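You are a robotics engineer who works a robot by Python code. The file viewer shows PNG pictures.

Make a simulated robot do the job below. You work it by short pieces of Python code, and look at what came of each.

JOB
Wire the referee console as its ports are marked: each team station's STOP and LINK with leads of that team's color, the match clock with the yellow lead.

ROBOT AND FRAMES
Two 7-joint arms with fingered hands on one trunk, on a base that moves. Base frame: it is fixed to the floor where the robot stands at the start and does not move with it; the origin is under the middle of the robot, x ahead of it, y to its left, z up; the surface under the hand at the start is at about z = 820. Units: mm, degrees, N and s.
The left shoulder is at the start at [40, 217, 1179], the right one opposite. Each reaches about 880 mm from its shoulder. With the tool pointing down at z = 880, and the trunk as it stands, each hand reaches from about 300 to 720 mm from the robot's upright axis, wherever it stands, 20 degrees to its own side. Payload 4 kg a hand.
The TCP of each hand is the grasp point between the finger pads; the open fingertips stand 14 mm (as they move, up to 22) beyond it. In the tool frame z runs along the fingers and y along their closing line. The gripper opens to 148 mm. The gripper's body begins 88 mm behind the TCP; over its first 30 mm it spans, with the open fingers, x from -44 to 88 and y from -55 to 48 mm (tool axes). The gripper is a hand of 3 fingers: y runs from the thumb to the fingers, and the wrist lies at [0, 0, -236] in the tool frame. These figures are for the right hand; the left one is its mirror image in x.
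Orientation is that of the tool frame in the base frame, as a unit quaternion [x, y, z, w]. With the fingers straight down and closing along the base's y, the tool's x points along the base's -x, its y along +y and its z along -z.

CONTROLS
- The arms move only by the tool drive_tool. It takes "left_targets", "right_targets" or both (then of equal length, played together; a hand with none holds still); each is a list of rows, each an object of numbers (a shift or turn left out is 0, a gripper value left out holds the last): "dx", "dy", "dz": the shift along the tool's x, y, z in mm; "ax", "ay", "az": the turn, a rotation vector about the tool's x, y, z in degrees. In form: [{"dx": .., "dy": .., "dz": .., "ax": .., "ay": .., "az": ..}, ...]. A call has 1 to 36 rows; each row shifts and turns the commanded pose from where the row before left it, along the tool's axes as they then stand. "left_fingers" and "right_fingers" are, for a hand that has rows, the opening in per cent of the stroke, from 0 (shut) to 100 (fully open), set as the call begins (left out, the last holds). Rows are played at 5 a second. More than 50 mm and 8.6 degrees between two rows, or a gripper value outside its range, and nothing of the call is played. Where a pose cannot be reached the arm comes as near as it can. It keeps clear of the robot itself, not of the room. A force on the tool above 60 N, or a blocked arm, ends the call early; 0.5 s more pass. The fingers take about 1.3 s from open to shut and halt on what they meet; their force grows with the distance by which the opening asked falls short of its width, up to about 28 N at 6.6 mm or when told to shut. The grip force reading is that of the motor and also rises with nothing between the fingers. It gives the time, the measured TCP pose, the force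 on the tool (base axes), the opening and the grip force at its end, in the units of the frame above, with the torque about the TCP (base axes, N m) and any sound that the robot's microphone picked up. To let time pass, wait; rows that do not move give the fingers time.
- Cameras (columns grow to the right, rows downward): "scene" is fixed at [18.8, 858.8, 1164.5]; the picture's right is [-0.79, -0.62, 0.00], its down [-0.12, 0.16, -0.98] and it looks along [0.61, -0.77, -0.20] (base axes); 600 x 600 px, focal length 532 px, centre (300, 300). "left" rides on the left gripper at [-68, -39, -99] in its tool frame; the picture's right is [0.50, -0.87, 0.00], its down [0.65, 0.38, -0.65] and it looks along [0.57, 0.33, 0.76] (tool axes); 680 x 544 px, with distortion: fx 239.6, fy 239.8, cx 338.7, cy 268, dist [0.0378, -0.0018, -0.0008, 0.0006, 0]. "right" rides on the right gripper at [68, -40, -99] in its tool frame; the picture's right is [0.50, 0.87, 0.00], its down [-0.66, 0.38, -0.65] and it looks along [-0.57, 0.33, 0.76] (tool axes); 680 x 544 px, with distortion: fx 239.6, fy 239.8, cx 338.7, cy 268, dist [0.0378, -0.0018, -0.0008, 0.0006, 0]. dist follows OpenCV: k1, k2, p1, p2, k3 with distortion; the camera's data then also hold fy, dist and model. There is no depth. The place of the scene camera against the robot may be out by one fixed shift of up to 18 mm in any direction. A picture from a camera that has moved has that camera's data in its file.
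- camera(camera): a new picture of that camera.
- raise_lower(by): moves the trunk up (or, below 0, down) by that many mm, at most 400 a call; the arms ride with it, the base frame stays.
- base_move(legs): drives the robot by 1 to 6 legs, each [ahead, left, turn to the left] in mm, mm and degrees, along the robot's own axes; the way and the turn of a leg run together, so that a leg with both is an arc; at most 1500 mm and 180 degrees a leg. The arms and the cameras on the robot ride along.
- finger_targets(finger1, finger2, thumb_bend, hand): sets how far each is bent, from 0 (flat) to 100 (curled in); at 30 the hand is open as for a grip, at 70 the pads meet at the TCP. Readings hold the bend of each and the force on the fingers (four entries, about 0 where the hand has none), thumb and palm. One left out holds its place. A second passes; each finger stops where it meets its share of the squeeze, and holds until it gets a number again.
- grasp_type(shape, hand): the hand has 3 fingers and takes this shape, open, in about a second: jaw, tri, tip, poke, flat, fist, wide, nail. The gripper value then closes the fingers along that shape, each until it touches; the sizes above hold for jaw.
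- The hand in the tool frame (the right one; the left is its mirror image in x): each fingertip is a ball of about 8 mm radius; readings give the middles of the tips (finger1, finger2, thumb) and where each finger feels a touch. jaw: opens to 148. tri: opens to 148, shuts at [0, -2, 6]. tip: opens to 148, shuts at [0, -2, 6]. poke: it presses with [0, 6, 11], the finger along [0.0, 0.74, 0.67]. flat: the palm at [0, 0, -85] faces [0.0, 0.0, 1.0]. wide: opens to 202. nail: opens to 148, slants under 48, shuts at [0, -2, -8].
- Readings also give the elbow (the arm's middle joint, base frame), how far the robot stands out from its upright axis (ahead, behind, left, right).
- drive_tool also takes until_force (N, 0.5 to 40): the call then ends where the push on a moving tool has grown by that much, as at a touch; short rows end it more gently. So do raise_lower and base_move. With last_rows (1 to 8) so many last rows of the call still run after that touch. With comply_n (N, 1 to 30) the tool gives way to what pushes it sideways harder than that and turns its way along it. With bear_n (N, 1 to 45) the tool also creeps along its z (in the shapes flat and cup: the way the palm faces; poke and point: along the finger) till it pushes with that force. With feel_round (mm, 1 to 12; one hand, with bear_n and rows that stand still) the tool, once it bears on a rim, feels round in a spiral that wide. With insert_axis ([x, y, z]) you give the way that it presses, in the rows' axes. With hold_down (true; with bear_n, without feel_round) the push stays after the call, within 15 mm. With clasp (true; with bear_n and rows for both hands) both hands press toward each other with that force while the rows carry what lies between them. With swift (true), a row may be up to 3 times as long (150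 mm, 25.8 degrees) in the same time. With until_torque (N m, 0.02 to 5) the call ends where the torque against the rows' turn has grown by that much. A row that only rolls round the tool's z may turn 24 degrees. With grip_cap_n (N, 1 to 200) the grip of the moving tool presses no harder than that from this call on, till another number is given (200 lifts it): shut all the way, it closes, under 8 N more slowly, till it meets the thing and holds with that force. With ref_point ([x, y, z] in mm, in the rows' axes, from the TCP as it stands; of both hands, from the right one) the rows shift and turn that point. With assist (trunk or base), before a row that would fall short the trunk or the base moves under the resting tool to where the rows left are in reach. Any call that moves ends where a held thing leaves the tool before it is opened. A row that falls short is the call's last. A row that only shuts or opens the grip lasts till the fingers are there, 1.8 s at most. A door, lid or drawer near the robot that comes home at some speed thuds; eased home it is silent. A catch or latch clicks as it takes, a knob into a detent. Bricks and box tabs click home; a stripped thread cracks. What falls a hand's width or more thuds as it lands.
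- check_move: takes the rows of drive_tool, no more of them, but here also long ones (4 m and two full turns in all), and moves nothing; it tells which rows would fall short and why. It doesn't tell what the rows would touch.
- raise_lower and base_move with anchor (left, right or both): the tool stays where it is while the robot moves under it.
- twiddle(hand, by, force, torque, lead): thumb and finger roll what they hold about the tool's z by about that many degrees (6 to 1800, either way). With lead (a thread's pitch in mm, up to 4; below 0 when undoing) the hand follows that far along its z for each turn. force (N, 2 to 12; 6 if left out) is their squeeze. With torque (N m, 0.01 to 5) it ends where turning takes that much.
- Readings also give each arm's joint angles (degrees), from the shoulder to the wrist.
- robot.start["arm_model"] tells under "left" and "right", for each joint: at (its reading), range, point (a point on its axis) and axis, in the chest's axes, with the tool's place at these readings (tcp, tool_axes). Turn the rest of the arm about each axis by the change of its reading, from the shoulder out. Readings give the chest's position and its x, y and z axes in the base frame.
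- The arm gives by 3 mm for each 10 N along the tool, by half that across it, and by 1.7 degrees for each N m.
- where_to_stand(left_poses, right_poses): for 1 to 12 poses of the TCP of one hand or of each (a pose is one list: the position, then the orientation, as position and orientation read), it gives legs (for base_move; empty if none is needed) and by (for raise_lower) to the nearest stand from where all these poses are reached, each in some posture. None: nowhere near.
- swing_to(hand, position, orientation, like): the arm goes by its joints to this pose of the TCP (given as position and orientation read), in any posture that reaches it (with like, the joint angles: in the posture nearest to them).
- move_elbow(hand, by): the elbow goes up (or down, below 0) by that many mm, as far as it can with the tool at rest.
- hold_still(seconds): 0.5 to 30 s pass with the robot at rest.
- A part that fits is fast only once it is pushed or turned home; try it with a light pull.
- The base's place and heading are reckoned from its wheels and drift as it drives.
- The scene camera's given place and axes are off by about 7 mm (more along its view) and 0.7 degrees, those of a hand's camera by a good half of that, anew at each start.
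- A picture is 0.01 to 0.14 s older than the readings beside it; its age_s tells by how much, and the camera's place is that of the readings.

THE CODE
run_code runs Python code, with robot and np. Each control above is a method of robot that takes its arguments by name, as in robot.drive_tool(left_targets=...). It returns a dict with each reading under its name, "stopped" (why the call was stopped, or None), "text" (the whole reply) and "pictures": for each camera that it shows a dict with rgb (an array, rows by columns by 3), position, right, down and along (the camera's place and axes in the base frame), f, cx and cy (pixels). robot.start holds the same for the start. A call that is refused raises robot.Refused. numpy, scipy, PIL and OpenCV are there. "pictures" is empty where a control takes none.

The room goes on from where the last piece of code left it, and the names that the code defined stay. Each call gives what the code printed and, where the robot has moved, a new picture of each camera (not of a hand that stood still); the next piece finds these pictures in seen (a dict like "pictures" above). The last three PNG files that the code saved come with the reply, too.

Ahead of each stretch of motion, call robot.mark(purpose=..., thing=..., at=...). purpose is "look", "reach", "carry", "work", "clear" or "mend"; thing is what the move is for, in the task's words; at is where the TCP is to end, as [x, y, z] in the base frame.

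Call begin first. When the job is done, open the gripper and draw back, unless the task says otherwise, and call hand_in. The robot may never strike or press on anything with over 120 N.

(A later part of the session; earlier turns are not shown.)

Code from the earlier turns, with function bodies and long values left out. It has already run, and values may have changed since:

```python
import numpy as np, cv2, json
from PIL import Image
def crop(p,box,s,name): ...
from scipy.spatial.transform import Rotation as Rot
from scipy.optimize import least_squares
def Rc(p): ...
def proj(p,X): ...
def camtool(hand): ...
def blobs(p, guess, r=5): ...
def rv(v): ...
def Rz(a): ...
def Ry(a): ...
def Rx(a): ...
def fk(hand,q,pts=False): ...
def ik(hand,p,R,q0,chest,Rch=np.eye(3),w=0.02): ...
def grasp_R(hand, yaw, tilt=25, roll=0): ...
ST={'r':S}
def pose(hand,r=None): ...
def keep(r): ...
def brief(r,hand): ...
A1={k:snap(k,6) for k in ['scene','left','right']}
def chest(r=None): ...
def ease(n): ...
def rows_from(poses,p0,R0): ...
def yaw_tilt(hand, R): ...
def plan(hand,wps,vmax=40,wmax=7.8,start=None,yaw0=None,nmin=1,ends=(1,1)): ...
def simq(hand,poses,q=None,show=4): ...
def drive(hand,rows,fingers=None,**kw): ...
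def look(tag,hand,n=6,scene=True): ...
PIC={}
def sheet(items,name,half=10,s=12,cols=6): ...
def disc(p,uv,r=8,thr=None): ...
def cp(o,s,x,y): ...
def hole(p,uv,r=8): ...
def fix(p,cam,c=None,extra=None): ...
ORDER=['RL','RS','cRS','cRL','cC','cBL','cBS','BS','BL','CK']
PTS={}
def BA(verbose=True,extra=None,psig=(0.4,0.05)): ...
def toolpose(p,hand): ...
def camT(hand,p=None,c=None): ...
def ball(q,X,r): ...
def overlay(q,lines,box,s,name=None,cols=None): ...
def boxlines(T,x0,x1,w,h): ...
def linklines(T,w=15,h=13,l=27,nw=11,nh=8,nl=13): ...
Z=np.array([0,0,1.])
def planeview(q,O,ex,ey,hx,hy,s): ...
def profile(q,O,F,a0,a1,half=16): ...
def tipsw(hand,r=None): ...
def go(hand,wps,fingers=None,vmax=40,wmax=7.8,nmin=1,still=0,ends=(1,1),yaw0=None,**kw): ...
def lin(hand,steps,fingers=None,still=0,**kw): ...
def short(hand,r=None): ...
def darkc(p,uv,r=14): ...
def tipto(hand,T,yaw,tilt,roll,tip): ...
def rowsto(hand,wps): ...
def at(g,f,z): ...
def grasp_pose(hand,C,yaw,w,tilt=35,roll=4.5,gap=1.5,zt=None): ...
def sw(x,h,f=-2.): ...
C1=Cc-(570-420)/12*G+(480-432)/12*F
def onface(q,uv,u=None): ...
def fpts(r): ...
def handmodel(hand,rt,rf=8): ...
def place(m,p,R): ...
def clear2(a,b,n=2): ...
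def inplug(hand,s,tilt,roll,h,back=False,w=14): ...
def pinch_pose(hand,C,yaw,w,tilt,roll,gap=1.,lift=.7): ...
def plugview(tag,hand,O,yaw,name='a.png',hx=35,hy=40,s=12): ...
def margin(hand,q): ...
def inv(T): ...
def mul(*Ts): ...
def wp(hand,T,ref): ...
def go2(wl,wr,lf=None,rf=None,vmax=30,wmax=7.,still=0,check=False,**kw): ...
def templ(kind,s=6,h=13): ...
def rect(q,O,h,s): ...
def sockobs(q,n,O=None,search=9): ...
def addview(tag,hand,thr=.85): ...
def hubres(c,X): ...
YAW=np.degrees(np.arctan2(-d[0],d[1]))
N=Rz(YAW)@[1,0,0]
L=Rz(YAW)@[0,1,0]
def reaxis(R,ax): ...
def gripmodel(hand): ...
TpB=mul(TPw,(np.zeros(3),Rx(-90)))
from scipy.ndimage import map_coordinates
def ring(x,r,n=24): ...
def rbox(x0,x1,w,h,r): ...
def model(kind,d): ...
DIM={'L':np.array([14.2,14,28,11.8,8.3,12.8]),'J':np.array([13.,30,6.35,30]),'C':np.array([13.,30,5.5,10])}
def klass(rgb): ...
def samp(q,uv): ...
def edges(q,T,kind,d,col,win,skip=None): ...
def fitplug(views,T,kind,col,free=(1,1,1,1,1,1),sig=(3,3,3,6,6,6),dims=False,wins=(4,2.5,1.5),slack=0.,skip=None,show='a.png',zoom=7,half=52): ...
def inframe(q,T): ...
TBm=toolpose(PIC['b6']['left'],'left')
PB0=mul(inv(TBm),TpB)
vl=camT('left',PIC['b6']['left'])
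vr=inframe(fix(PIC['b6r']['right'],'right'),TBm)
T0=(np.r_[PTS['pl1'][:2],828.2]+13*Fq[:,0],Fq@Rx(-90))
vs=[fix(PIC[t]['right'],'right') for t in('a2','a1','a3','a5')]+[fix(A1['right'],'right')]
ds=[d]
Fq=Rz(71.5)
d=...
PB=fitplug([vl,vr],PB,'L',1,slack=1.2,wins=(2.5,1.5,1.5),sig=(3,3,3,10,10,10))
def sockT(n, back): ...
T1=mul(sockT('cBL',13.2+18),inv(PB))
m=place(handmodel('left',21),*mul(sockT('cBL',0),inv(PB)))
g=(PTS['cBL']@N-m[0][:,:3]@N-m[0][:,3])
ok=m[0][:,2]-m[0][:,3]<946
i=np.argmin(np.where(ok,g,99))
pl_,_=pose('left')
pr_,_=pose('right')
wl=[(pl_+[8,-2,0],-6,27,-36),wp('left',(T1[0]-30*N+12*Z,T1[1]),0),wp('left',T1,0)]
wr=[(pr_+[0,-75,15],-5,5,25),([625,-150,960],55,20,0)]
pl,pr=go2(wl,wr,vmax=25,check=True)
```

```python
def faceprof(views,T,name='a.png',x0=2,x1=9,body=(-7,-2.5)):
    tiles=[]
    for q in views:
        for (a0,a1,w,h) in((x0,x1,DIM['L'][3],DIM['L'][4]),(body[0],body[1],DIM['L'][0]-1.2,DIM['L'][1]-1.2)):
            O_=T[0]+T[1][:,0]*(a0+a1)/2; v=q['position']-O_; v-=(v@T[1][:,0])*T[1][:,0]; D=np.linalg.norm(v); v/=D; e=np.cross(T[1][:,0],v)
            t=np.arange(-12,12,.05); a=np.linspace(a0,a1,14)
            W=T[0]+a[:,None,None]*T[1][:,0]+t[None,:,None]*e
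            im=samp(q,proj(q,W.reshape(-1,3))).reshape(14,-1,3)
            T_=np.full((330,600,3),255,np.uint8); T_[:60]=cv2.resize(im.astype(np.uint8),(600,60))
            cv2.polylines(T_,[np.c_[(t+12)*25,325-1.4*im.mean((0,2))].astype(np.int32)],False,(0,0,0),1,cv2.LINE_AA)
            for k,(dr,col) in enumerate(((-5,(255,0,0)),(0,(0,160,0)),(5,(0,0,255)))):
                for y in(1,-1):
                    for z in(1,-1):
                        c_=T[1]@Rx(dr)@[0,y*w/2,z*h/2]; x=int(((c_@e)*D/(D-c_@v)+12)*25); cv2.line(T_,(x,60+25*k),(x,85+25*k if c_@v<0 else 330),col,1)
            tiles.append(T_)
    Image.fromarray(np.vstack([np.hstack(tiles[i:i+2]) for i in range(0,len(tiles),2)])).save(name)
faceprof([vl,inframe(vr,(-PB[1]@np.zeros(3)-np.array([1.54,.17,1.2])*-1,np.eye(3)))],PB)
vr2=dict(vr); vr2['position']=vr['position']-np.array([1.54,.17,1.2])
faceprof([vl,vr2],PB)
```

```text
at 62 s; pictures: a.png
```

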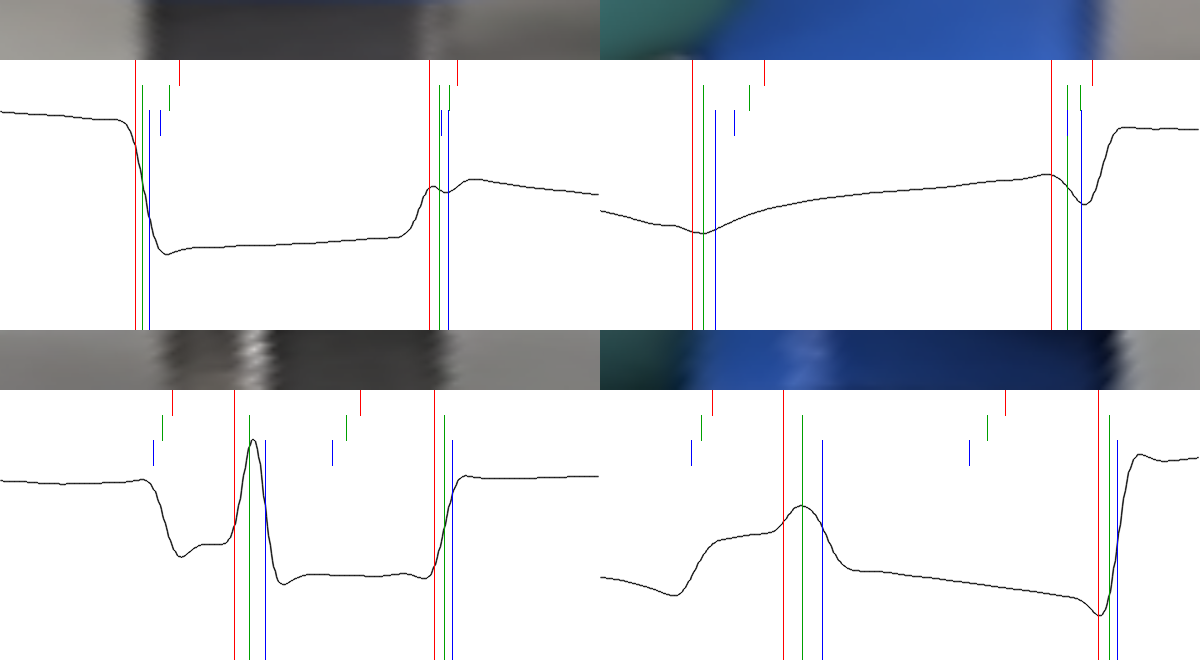

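```python
PB=(PB[0],PB[1]@Rx(-1.3))
T1=mul(sockT('cBL',13.2+14),inv(PB))
wl=[(pl_+[8,-2,0],-6,27,-36),wp('left',(T1[0]-30*N+12*Z,T1[1]),0),wp('left',T1,0)]
robot.mark(purpose='carry',thing='blue LINK plug, to the console BLUE LINK port',at=[float(a) for a in T1[0]])
r=go2(wl,wr,vmax=25,rf=16,still=1); short('left'); short('right')
look('b7','left',n=6); look('b7r','right',n=4,scene=False)
crop(PIC['b7']['left'],(240,100,420,310),6,'b.png')
vl=camT('left',PIC['b7']['left'])
PB2=fitplug([vl],PB,'L',1,sig=(1,1,.5,1,1,2),wins=(2.5,1.5))
```

```text
t 66.5 stop: None | p [696.1  85.  871.2] ytr [-10.62  40.7   -7.48] F [-0.3, 0.6, 0.6] mean None T [0.0, -0.02, 0.01]
   bend [69.0, 70.0, 67.0] ff [9.9, 9.7, 0.0, 0.0, 18.7, 0.0] grip 19.0 tips [[-8.4, 3.7, 6.2], [6.7, 4.6, 6.4], [0.0, -20.9, 10.0]]
   + left_touch [[-8.2, -0.6, 11.2], [5.6, 0.0, 7.6], [-0.2, -16.9, 10.9]]
   + left joints allow a turn about the tool's z of [200.0, -190.0]
   + right joints allow a turn about the tool's z of [310.0, -40.0]
t 66.5 stop: None | p [ 625.7 -151.6  959.6] ytr [54.88 19.93 -0.1 ] F [0.9, 0.4, -0.2] mean None T [-0.04, -0.01, -0.01]
   bend [64.0, 64.0, 64.0] ff [0.1, 0.0, 0.1, 0.0, 0.0, 0.1] grip 0.1 tips [[16.5, 10.3, 5.1], [-16.4, 9.3, 5.6], [-0.2, -18.9, 5.3]]
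   + left_touch [[-8.2, -0.6, 11.2], [5.6, 0.0, 7.6], [-0.2, -16.9, 10.9]]
   + left joints allow a turn about the tool's z of [200.0, -190.0]
   + right joints allow a turn about the tool's z of [310.0, -40.0]
fit n [92] rms px 0.67 d [ 0.05  0.1   0.02  3.42 -0.62  0.29] +- [0.12 0.07 0.34 0.98 0.91 0.17]
at 67 s; pictures: scene, right, left, b.png, a.png
```

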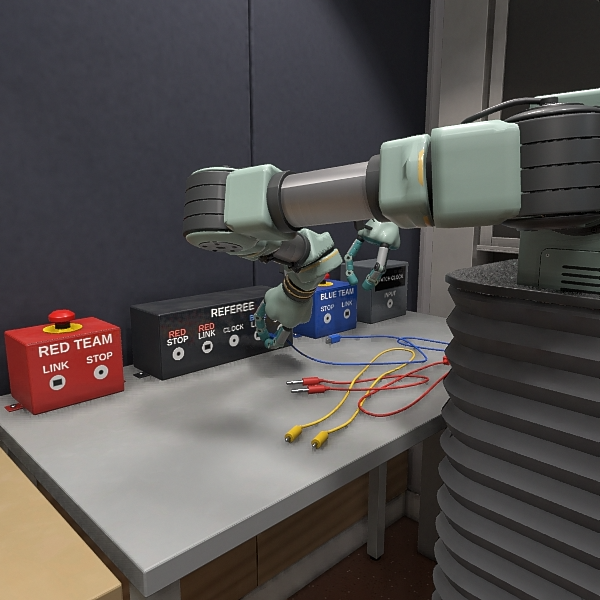

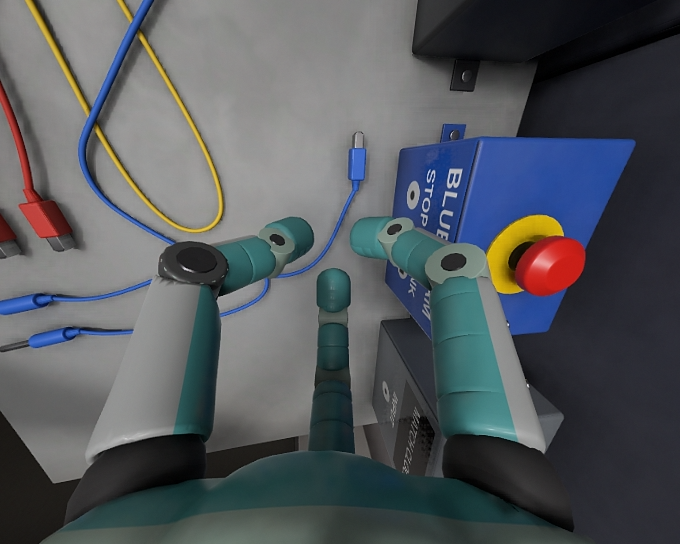

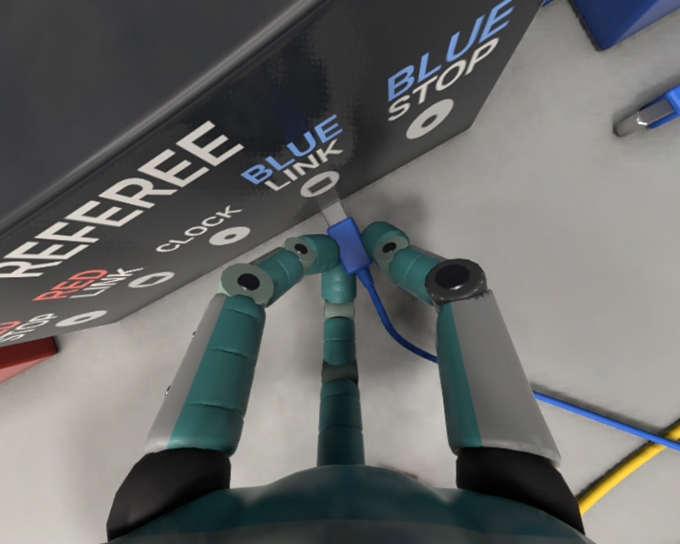

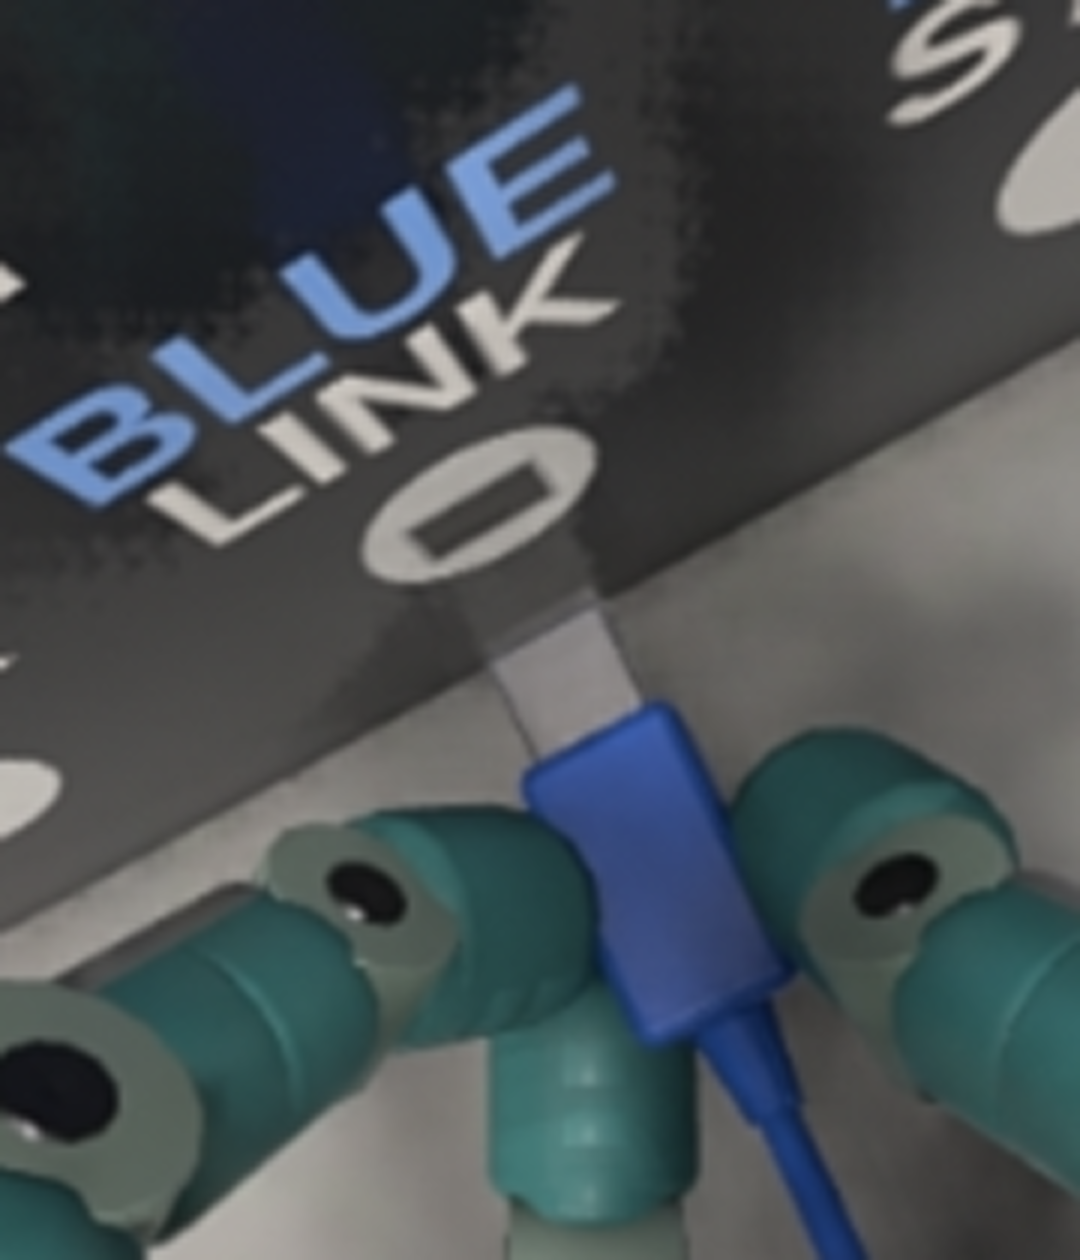

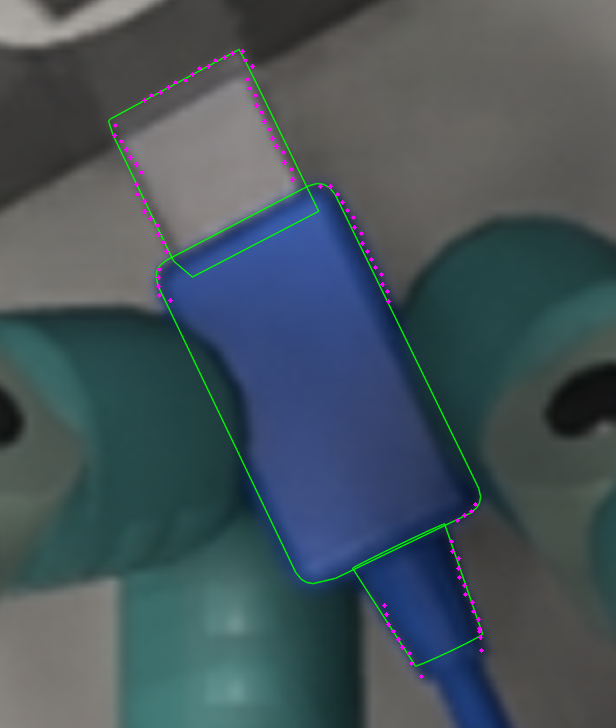

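```python
def locate(tag,hand,names=ORDER,thr=.8,sig=(.8,.08),verbose=True):
    """tool pose corrected by the sockets seen in this picture"""
    p=PIC[tag][hand]; q=fix(p,hand); ob={}
    for n in names:
        o=sockobs(q,n)
        if o and o[1]>thr: ob[n]=o[0]
    T=toolpose(p,hand); c0=camT(hand)
    def TT(x): return (T[0]+x[:3],rv(np.radians(x[3:]))@T[1])
    def f(x):
        Tt=TT(x); Xt=(np.array([PTS[n] for n in ob])-Tt[0])@Tt[1]
        return np.r_[((proj(c0,Xt)-np.array(list(ob.values())))/.3).ravel(),x[:3]/sig[0],x[3:]/sig[1]]
    if not ob: return T
    r=least_squares(f,np.zeros(6),loss='soft_l1',f_scale=2); sd=np.sqrt(np.diag(np.linalg.inv(r.jac.T@r.jac)))
    if verbose: print('seen',list(ob),'shift NLZ',r.x[:3]@np.array([N,L,Z]).T,'+-',sd[:3],'res',(r.fun[:-6]*.3).round(1))
    return TT(r.x)
def offset(tag,hand,n,Pg,kind):
    T=locate(tag,hand); W=mul(T,Pg); tip=W[0]+W[1][:,0]*DIM[kind][-1]; e=(tip-PTS[n])@np.array([N,L,Z]).T
    ang=Rot.from_matrix(Rz(YAW).T@W[1]).as_euler('xyz',degrees=True); print('tip to port: ahead, left, up',e,'roll pitch yaw',ang); return e,ang,T
e,ang,T=offset('b7','left','cBL',PB,'L')
q=fix(PIC['b7']['left'],'left'); W=mul(toolpose(PIC['b7']['left'],'left'),PB)
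qs7=fix(PIC['b7']['scene'],'scene'); overlay(qs7,linklines(W,15,13.7,27.4,11.6,8,13.2),(240,315,300,365),16,'a.png')
```

```text
seen ['cRS', 'cRL', 'cC', 'cBL', 'cBS'] shift NLZ [ 1.34 -0.97  0.25] +- [0.11 0.11 0.18] res [ 0.1  0.1 -0.1  0.   0.1  0.   0.1 -0.2 -0.1 -0. ]
tip to port: ahead, left, up [-12.27  -0.83   1.16] roll pitch yaw [-0.07 -0.27  0.05]
at 67 s; pictures: a.png
```

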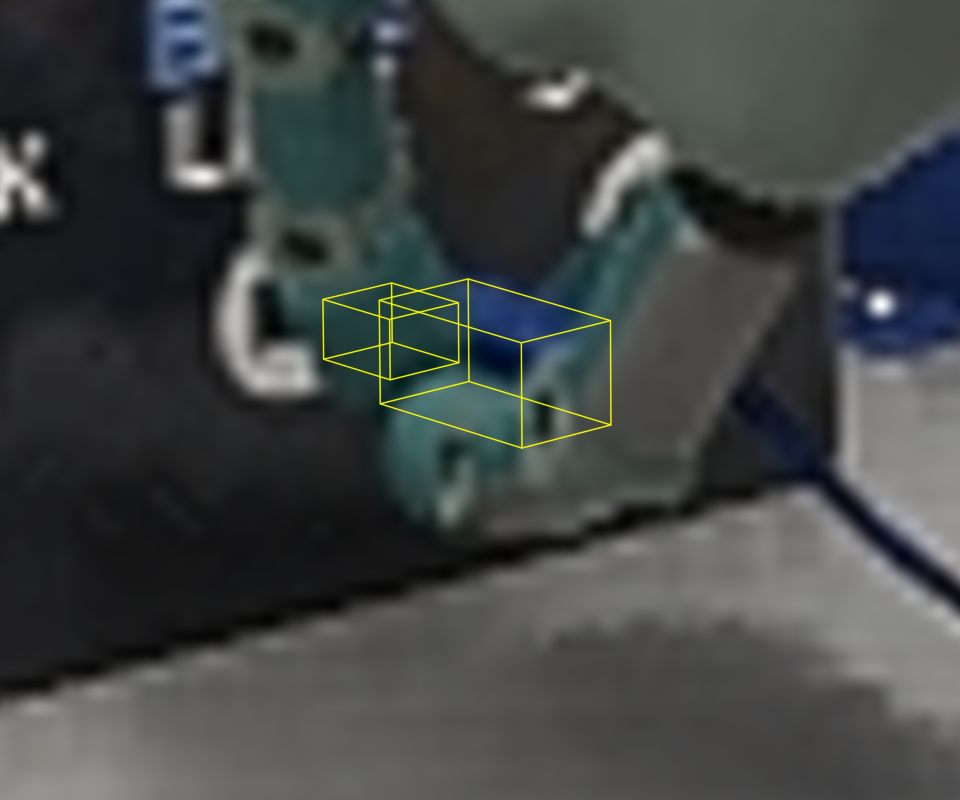

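```python
robot.mark(purpose='work',thing='blue LINK plug, into the console BLUE LINK port',at=[float(a) for a in mul(sockT('cBL',0),inv(PB))[0]])
r=lin('left',[3*N-e[1]*.6*L-e[2]*.6*Z,4*N-e[1]*.4*L-e[2]*.4*Z,2.5*N],still=1); short('left')
look('b8','left',n=4,scene=False); e,ang,T=offset('b8','left','cBL',PB,'L')
crop(PIC['b8']['left'],(270,150,400,290),8,'b.png')
```

```text
t 67.5 stop: None | p [705.6  84.5 868.7] ytr [-10.58  40.69  -7.37] F [-0.2, -1.0, -0.3] mean None T [0.02, 0.03, -0.02]
   bend [69.0, 70.0, 67.0] ff [9.9, 9.7, 0.0, 0.0, 18.6, 0.1] grip 19.4 tips [[-8.4, 3.7, 6.2], [6.7, 4.6, 6.4], [0.0, -20.9, 10.0]]
   + left_touch [[-7.5, -1.7, 11.3], [5.3, -0.6, 7.9], [0.3, -17.8, 10.2]]
   + left joints allow a turn about the tool's z of [200.0, -200.0]
seen ['cRS', 'cRL', 'cC', 'cBS'] shift NLZ [ 0.73 -0.87 -0.13] +- [0.11 0.13 0.17] res [ 0.1  0.1 -0.  -0.1  0.1  0.  -0.  -0.1]
tip to port: ahead, left, up [-2.56  0.27 -0.12] roll pitch yaw [-0.04 -0.25  0.06]
at 68 s; pictures: scene, left, b.png
```

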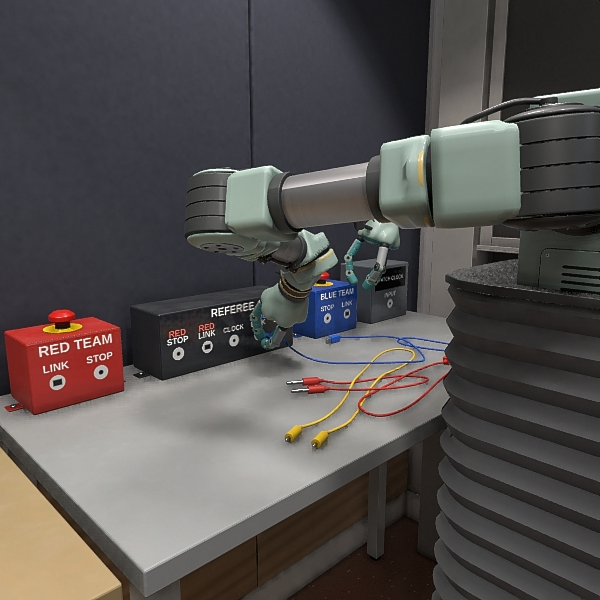

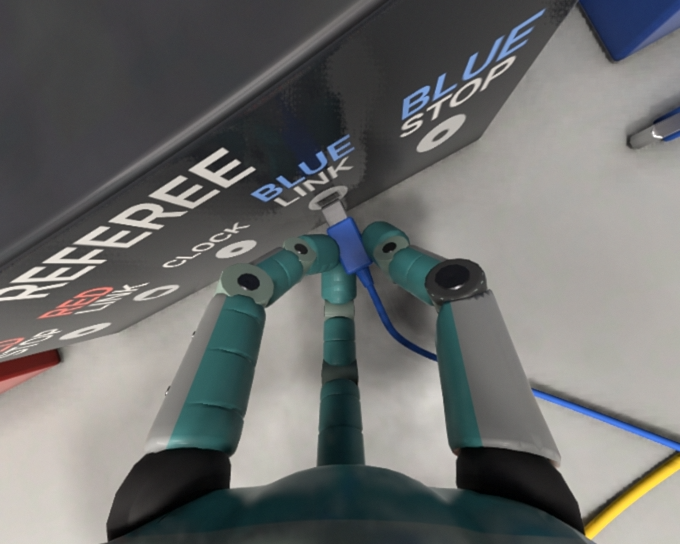

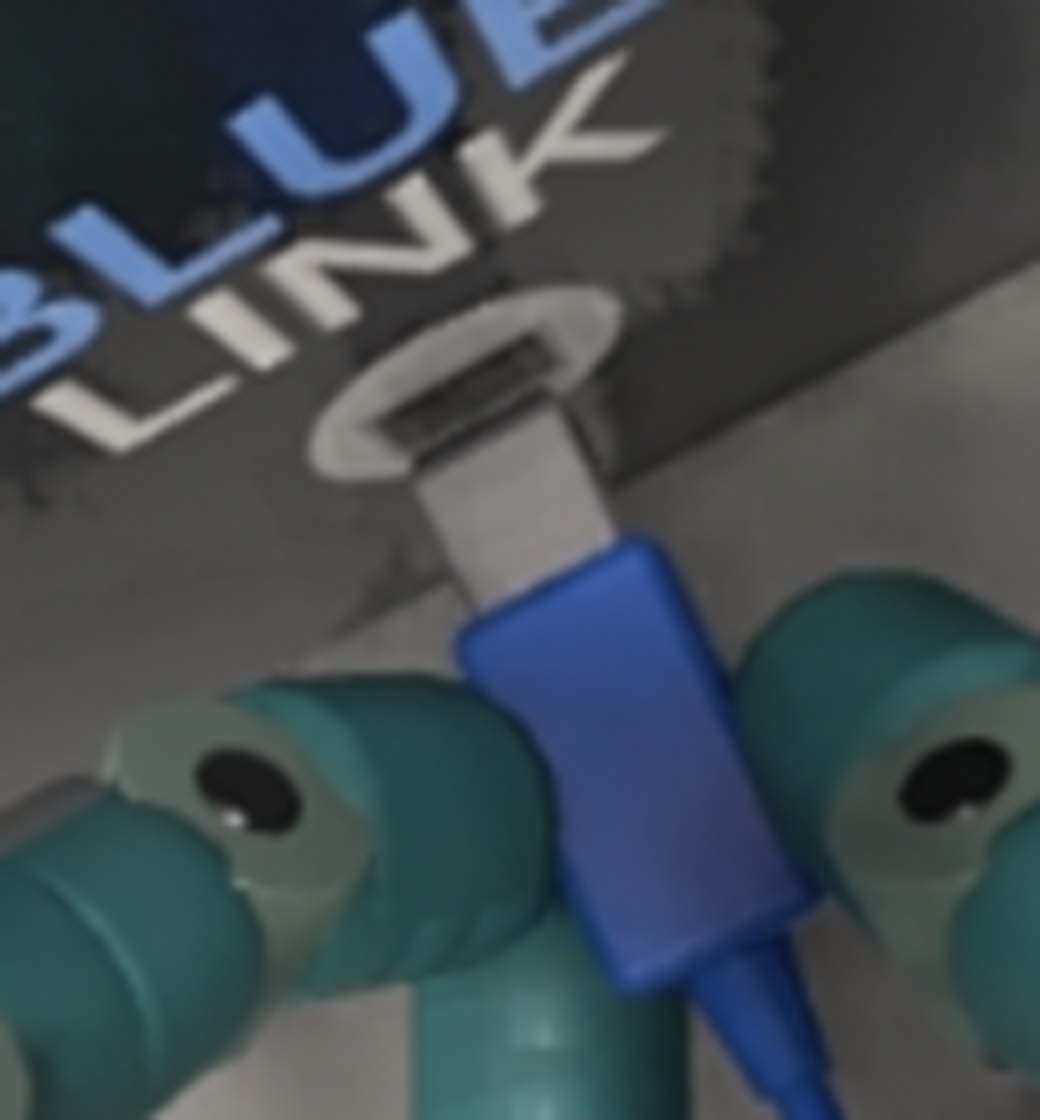

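```python
r=lin('left',[1.5*N-.2*L]+[1.5*N]*10,until_force=6.); short('left')
look('b9','left',n=3,scene=False); e,ang,T=offset('b9','left','cBL',PB,'L')
crop(PIC['b9']['left'],(270,150,400,290),8,'b.png')
PB2=fitplug([camT('left',PIC['b9']['left'])],PB,'L',1,sig=(3,2,.5,1,1,3),wins=(4,2.5,1.5),skip=lambda i,X_:i==1)
```

```text
t 70.2 stop: stopped in row 11 (left hand): the force on the tool changed by as much as was asked; the commanded pose now lies on the row's line, as far along as the tool got | p [716.5  82.8 869.9] ytr [-10.51  40.7   -7.52] F [-0.9, -0.1, 0.4] mean None T [0.0, -0.01, -0.02]
   bend [70.0, 69.0, 67.0] ff [10.7, 9.2, 0.0, 0.0, 19.4, 0.1] grip 19.5 tips [[-7.3, 3.9, 5.4], [6.9, 4.8, 7.4], [0.0, -22.2, 11.1]]
   + left_touch [[-7.9, -1.3, 11.6], [7.3, -0.9, 7.7], [-0.1, -16.0, 9.9]]
   + left joints allow a turn about the tool's z of [200.0, -200.0]
   + stopped in row 11 (left hand) the force on the tool changed by as much as was asked; the commanded pose now lies on the row's line, as far along as the tool got
seen ['cRS', 'cRL', 'cBS'] shift NLZ [ 0.08 -1.16 -0.33] +- [0.12 0.15 0.19] res [ 0.2  0.1 -0.1  0.  -0.  -0.1]
tip to port: ahead, left, up [8.37 0.02 0.16] roll pitch yaw [-0.18 -0.25  0.01]
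fit n [42] rms px 0.49 d [-1.09 -0.15  0.03 -0.12 -0.78  1.98] +- [0.18 0.1  0.45 0.75 1.18 0.25]
at 70 s; pictures: scene, left, b.png, a.png
```

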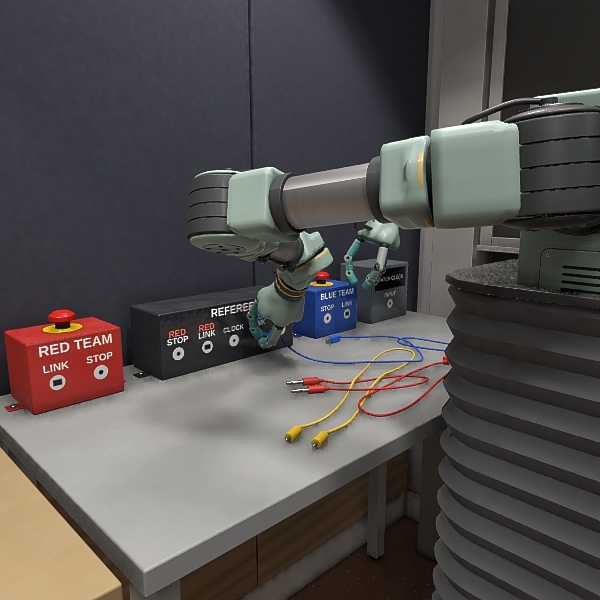

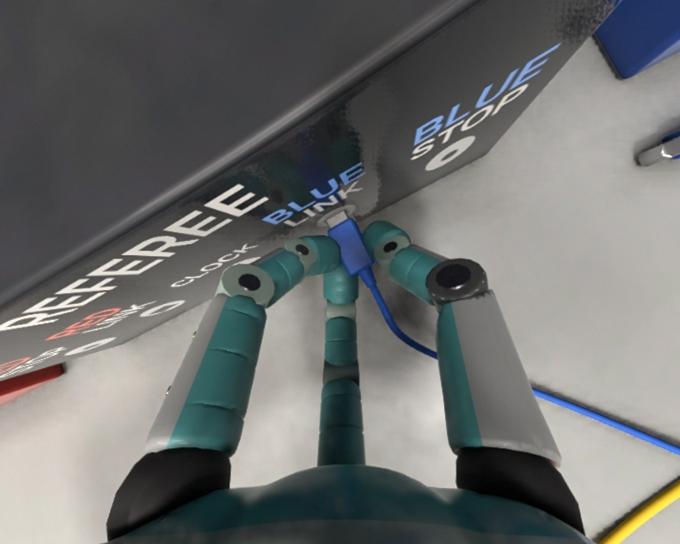

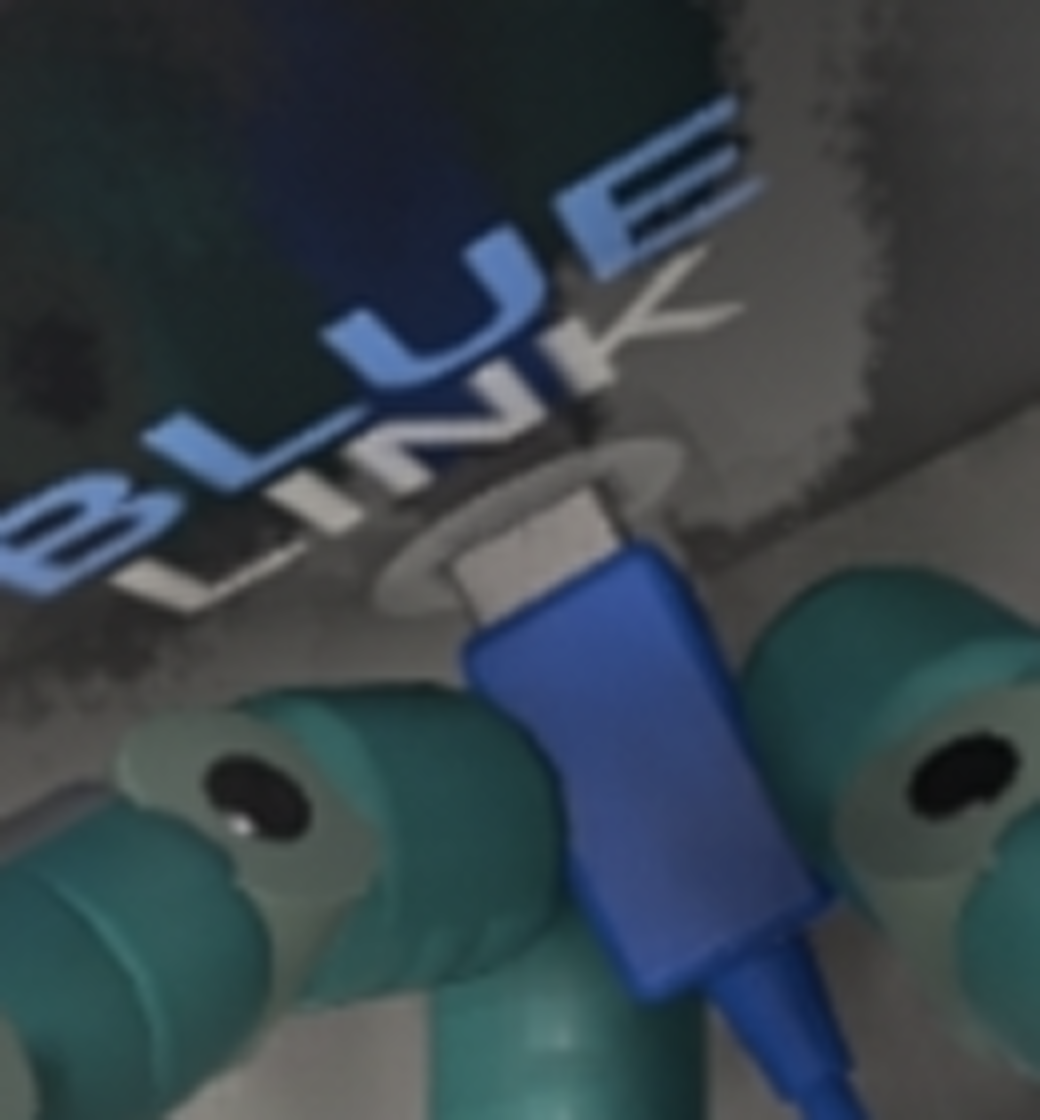

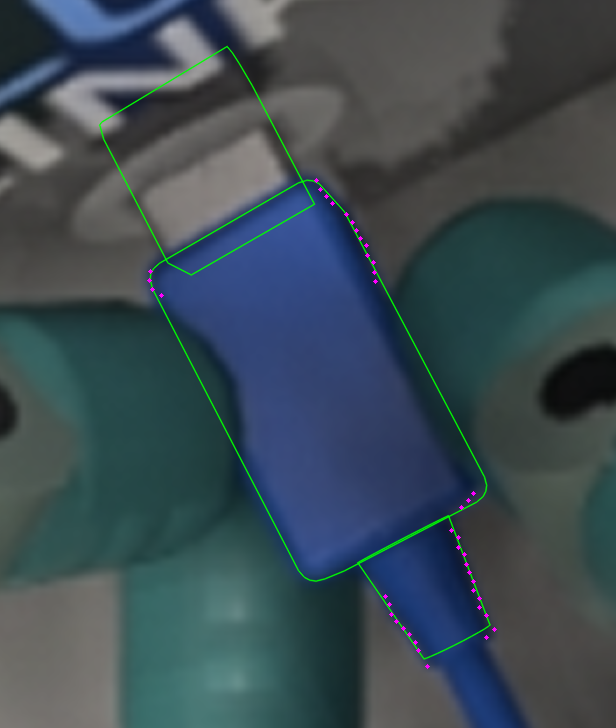

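```python
r=lin('left',[1.2*N]*12,until_force=16.); short('left'); print([l for l in r['text'].split('\n') if 'sound' in l.lower() or 'click' in l.lower()])
look('b10','left',n=3,scene=False); e,ang,T=offset('b10','left','cBL',PB,'L')
crop(PIC['b10']['left'],(270,150,400,290),8,'b.png')
PB2=fitplug([camT('left',PIC['b10']['left'])],PB,'L',1,sig=(3,2,.5,1,1,3),wins=(4,2.5,1.5),skip=lambda i,X_:i==1)
```

```text
t 73.3 stop: None | p [725.6  79.  869.6] ytr [-10.86  40.51  -7.53] F [-12.7, -1.4, -0.1] mean None T [0.01, -0.09, 0.0]
   bend [69.0, 68.0, 68.0] ff [12.8, 7.5, 0.0, 0.0, 14.0, 0.0] grip 17.2 tips [[-5.7, 6.8, 5.5], [7.7, 7.8, 7.5], [0.1, -17.5, 8.8]]
   + left_touch [[-26.4, 14.9, -2.9], [6.9, 3.3, 8.2], [-0.4, -13.5, 8.9]]
   + left joints allow a turn about the tool's z of [190.0, -200.0]
[]
seen ['cBS'] shift NLZ [ 0.23 -0.34  0.17] +- [0.21 0.31 0.75] res [ 0. -0.]
tip to port: ahead, left, up [17.34 -2.19  0.23] roll pitch yaw [-0.19 -0.13 -0.46]
fit n [21] rms px 0.75 d [ 2.11  3.62  0.    2.19 -0.29  6.88] +- [0.14 0.14 0.49 1.26 1.05 0.42]
at 73 s; pictures: scene, left, b.png, a.png
```

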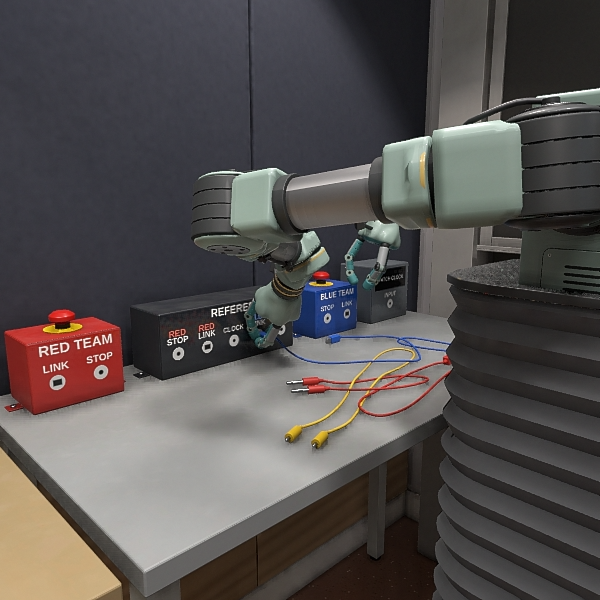

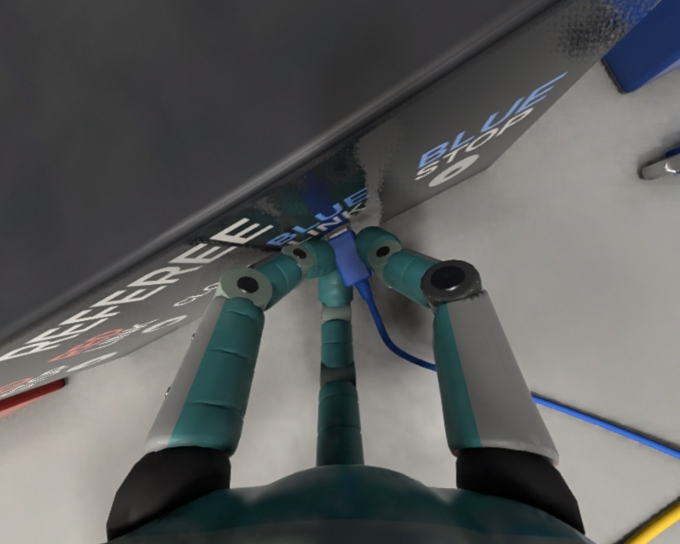

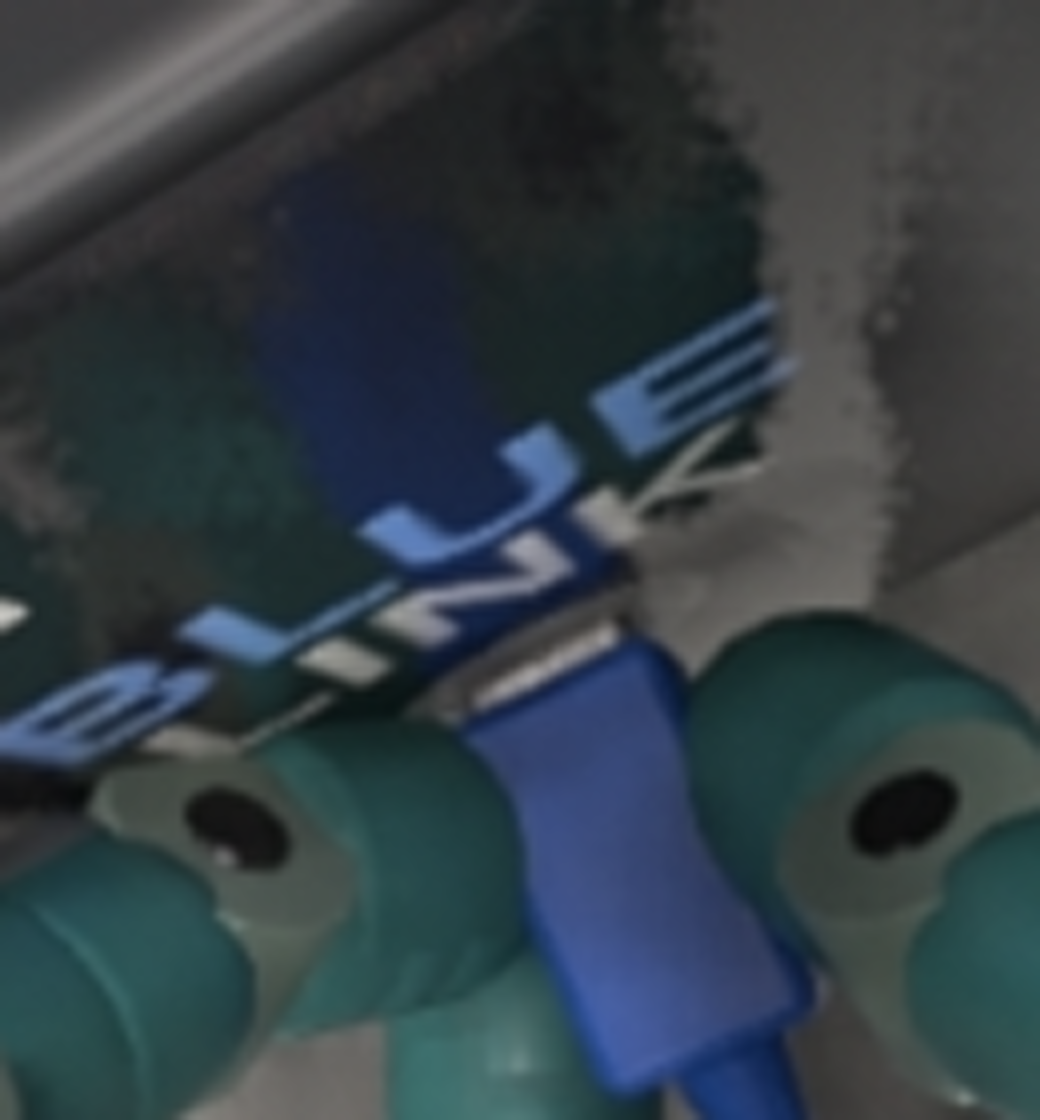

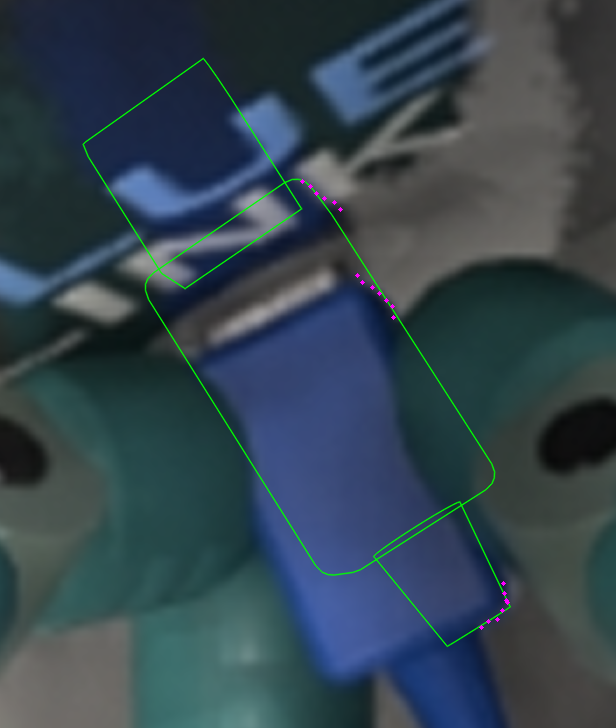

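```python
print(ST['r']['text'][-700:])
r=lin('left',[-1.5*N,-1.5*N,-1*N],still=2); short('left')
look('b11','left',n=4,scene=False)
def gapview(tag,hand,n,name='a.png',h=4.,hy=30):
    T=locate(tag,hand); q=inframe(camT(hand,PIC[tag][hand]),inv(T))
    Image.fromarray(planeview(q,PTS[n]+h*Z-(hy-10)*N,-L,-N,22,hy,16)).save(name); return T
T=gapview('b11','left','cBL')
```

```text
force: [0.1, 0.7, 0.3]
right_torque: [-0.03, 0.02, -0.02]
right_width: 24.0
right_grasp_force: 0.0
right_shape: jaw
right_bend: [64.0, 64.0, 64.0]
right_finger forces: [0.0, 0.0, 0.0, 0.0, 0.0, 0.0]
right_fingertips: [[16.5, 10.3, 5.1], [-16.4, 9.3, 5.6], [-0.2, -18.9, 5.3]]
right_joint angles: [97.9, 40.6, -102.1, 85.7, -98.2, 76.3, -132.4]
right_elbow: [332.5, -352.2, 1212.4]
left joints allow a turn about the tool's z of: [190.0, -200.0]
trunk travel left (down, up): [-348.0, 157.0]
robot x, y, heading: [64.8, 123.0, -8.1]
stands out: [686.0, 276.0, 392.0, 508.0]
chest position: [67.3, 120.8, 1177.5]
chest axes: [[0.9899, -0.1417, -0.0032], [0.1417, 0.9899, 0.0014], [0.003, -0.0018, 1.0]]
t 74.4 stop: None | p [725.3  82.9 868.9] ytr [-10.76  40.61  -7.55] F [-4.5, 0.4, 0.2] mean [-5.37, 0.36, 0.76] T [-0.04, 0.01, -0.04]
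   bend [70.0, 69.0, 67.0] ff [9.9, 10.4, 0.0, 0.1, 18.5, 0.0] grip 18.9 tips [[-6.1, 3.7, 5.4], [8.3, 2.8, 7.3], [0.2, -20.4, 10.2]]
   + left_touch [[-6.0, -0.8, 10.9], [6.6, -0.8, 7.3], [-0.1, -18.1, 10.3]]
   + left joints allow a turn about the tool's z of [200.0, -200.0]
   + heard snap
seen ['cBS'] shift NLZ [0.66 0.05 0.12] +- [0.22 0.32 0.74] res [-0. -0.]
at 74 s; pictures: scene, a.png
```

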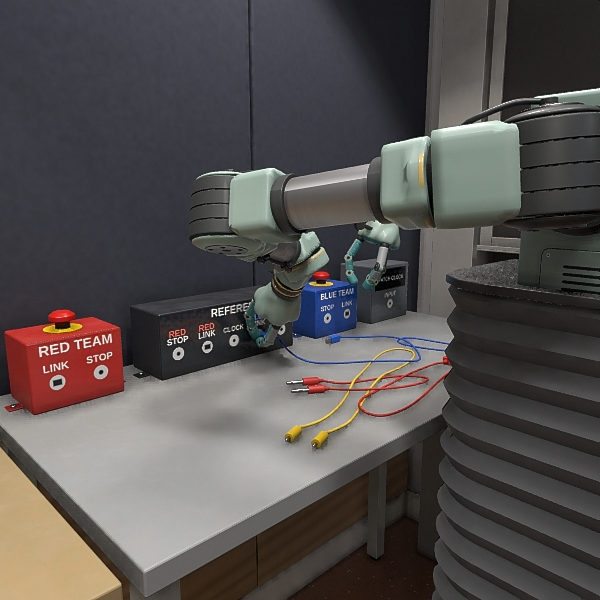

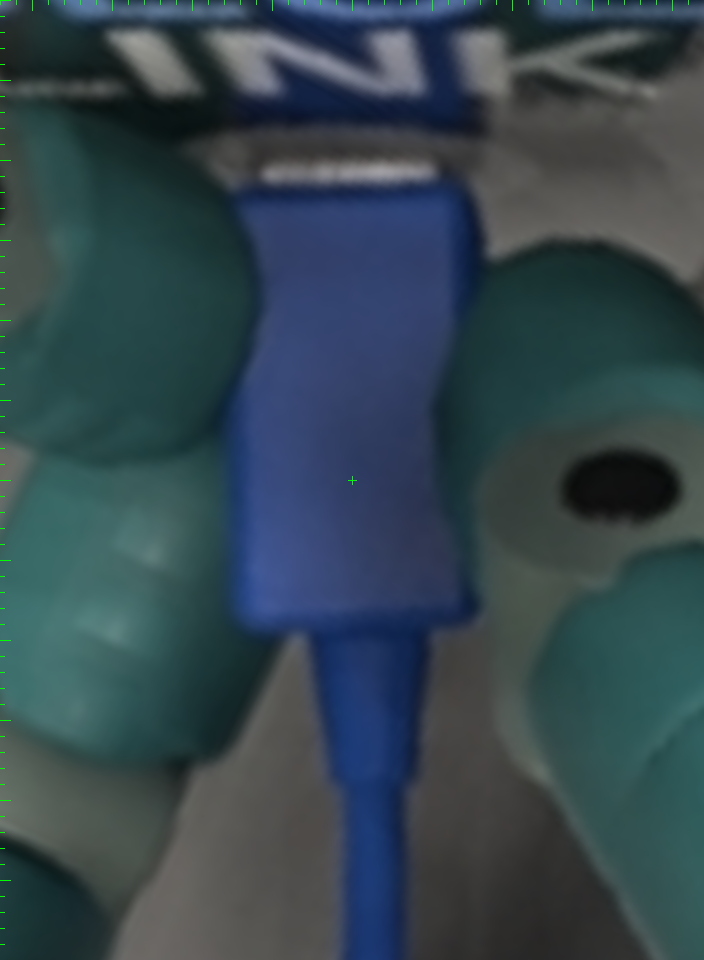

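```python
print(ST['r']['heard'])
r=lin('left',[-1.*N]*5,still=2); short('left')
look('b12','left',n=3,scene=False); T=gapview('b12','left','cBL')
```

```text
snap
t 75.9 stop: None | p [724.3  82.2 868.3] ytr [-10.51  40.7   -7.52] F [3.9, -0.5, 0.6] mean [3.03, -0.7, 0.51] T [-0.01, -0.03, 0.0]
   bend [70.0, 70.0, 67.0] ff [8.2, 10.3, 0.0, 0.1, 17.9, 0.1] grip 18.3 tips [[-8.6, 2.7, 5.0], [6.8, 3.1, 6.8], [0.2, -20.4, 10.2]]
   + left_touch [[-7.7, -0.7, 10.4], [7.3, -0.5, 7.4], [-0.6, -17.6, 9.9]]
   + left joints allow a turn about the tool's z of [200.0, -200.0]
seen ['cBS'] shift NLZ [-1.95 -0.46 -0.14] +- [0.23 0.33 0.75] res [0.1 0.1]
at 76 s; pictures: scene, a.png
```

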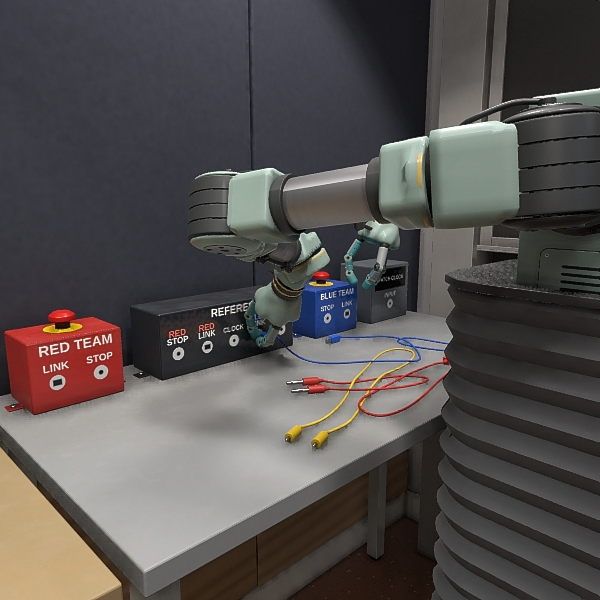

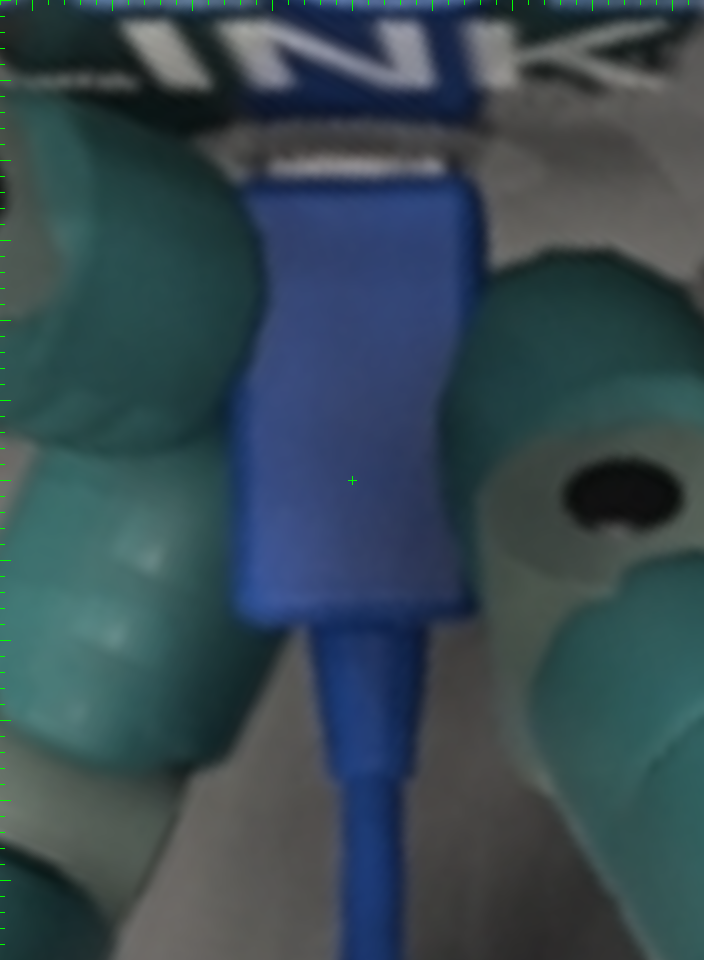

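```python
r=lin('left',[-1.*N]*3,still=2); short('left')
look('b13','left',n=3,scene=False); T=gapview('b13','left','cBL')
```

```text
t 77.5 stop: None | p [723.2  81.7 868.6] ytr [-10.53  41.06  -7.48] F [5.4, -4.0, 0.6] mean [6.5, -3.8, 0.95] T [-0.05, -0.05, 0.01]
   bend [69.0, 69.0, 68.0] ff [4.6, 6.7, 0.0, 0.0, 13.0, 0.1] grip 12.3 tips [[-7.9, 5.5, 6.5], [8.0, 6.2, 5.6], [-0.1, -19.6, 10.2]]
   + left_touch [[-6.8, 0.1, 7.1], [7.0, 0.6, 7.8], [0.3, -16.0, 9.9]]
   + left joints allow a turn about the tool's z of [200.0, -200.0]
seen ['cRS', 'cRL', 'cBS'] shift NLZ [ 0.39  0.56 -1.25] +- [0.12 0.15 0.19] res [ 0.2  0.2 -0.   0.  -0.1 -0.1]
at 78 s; pictures: scene, a.png
```

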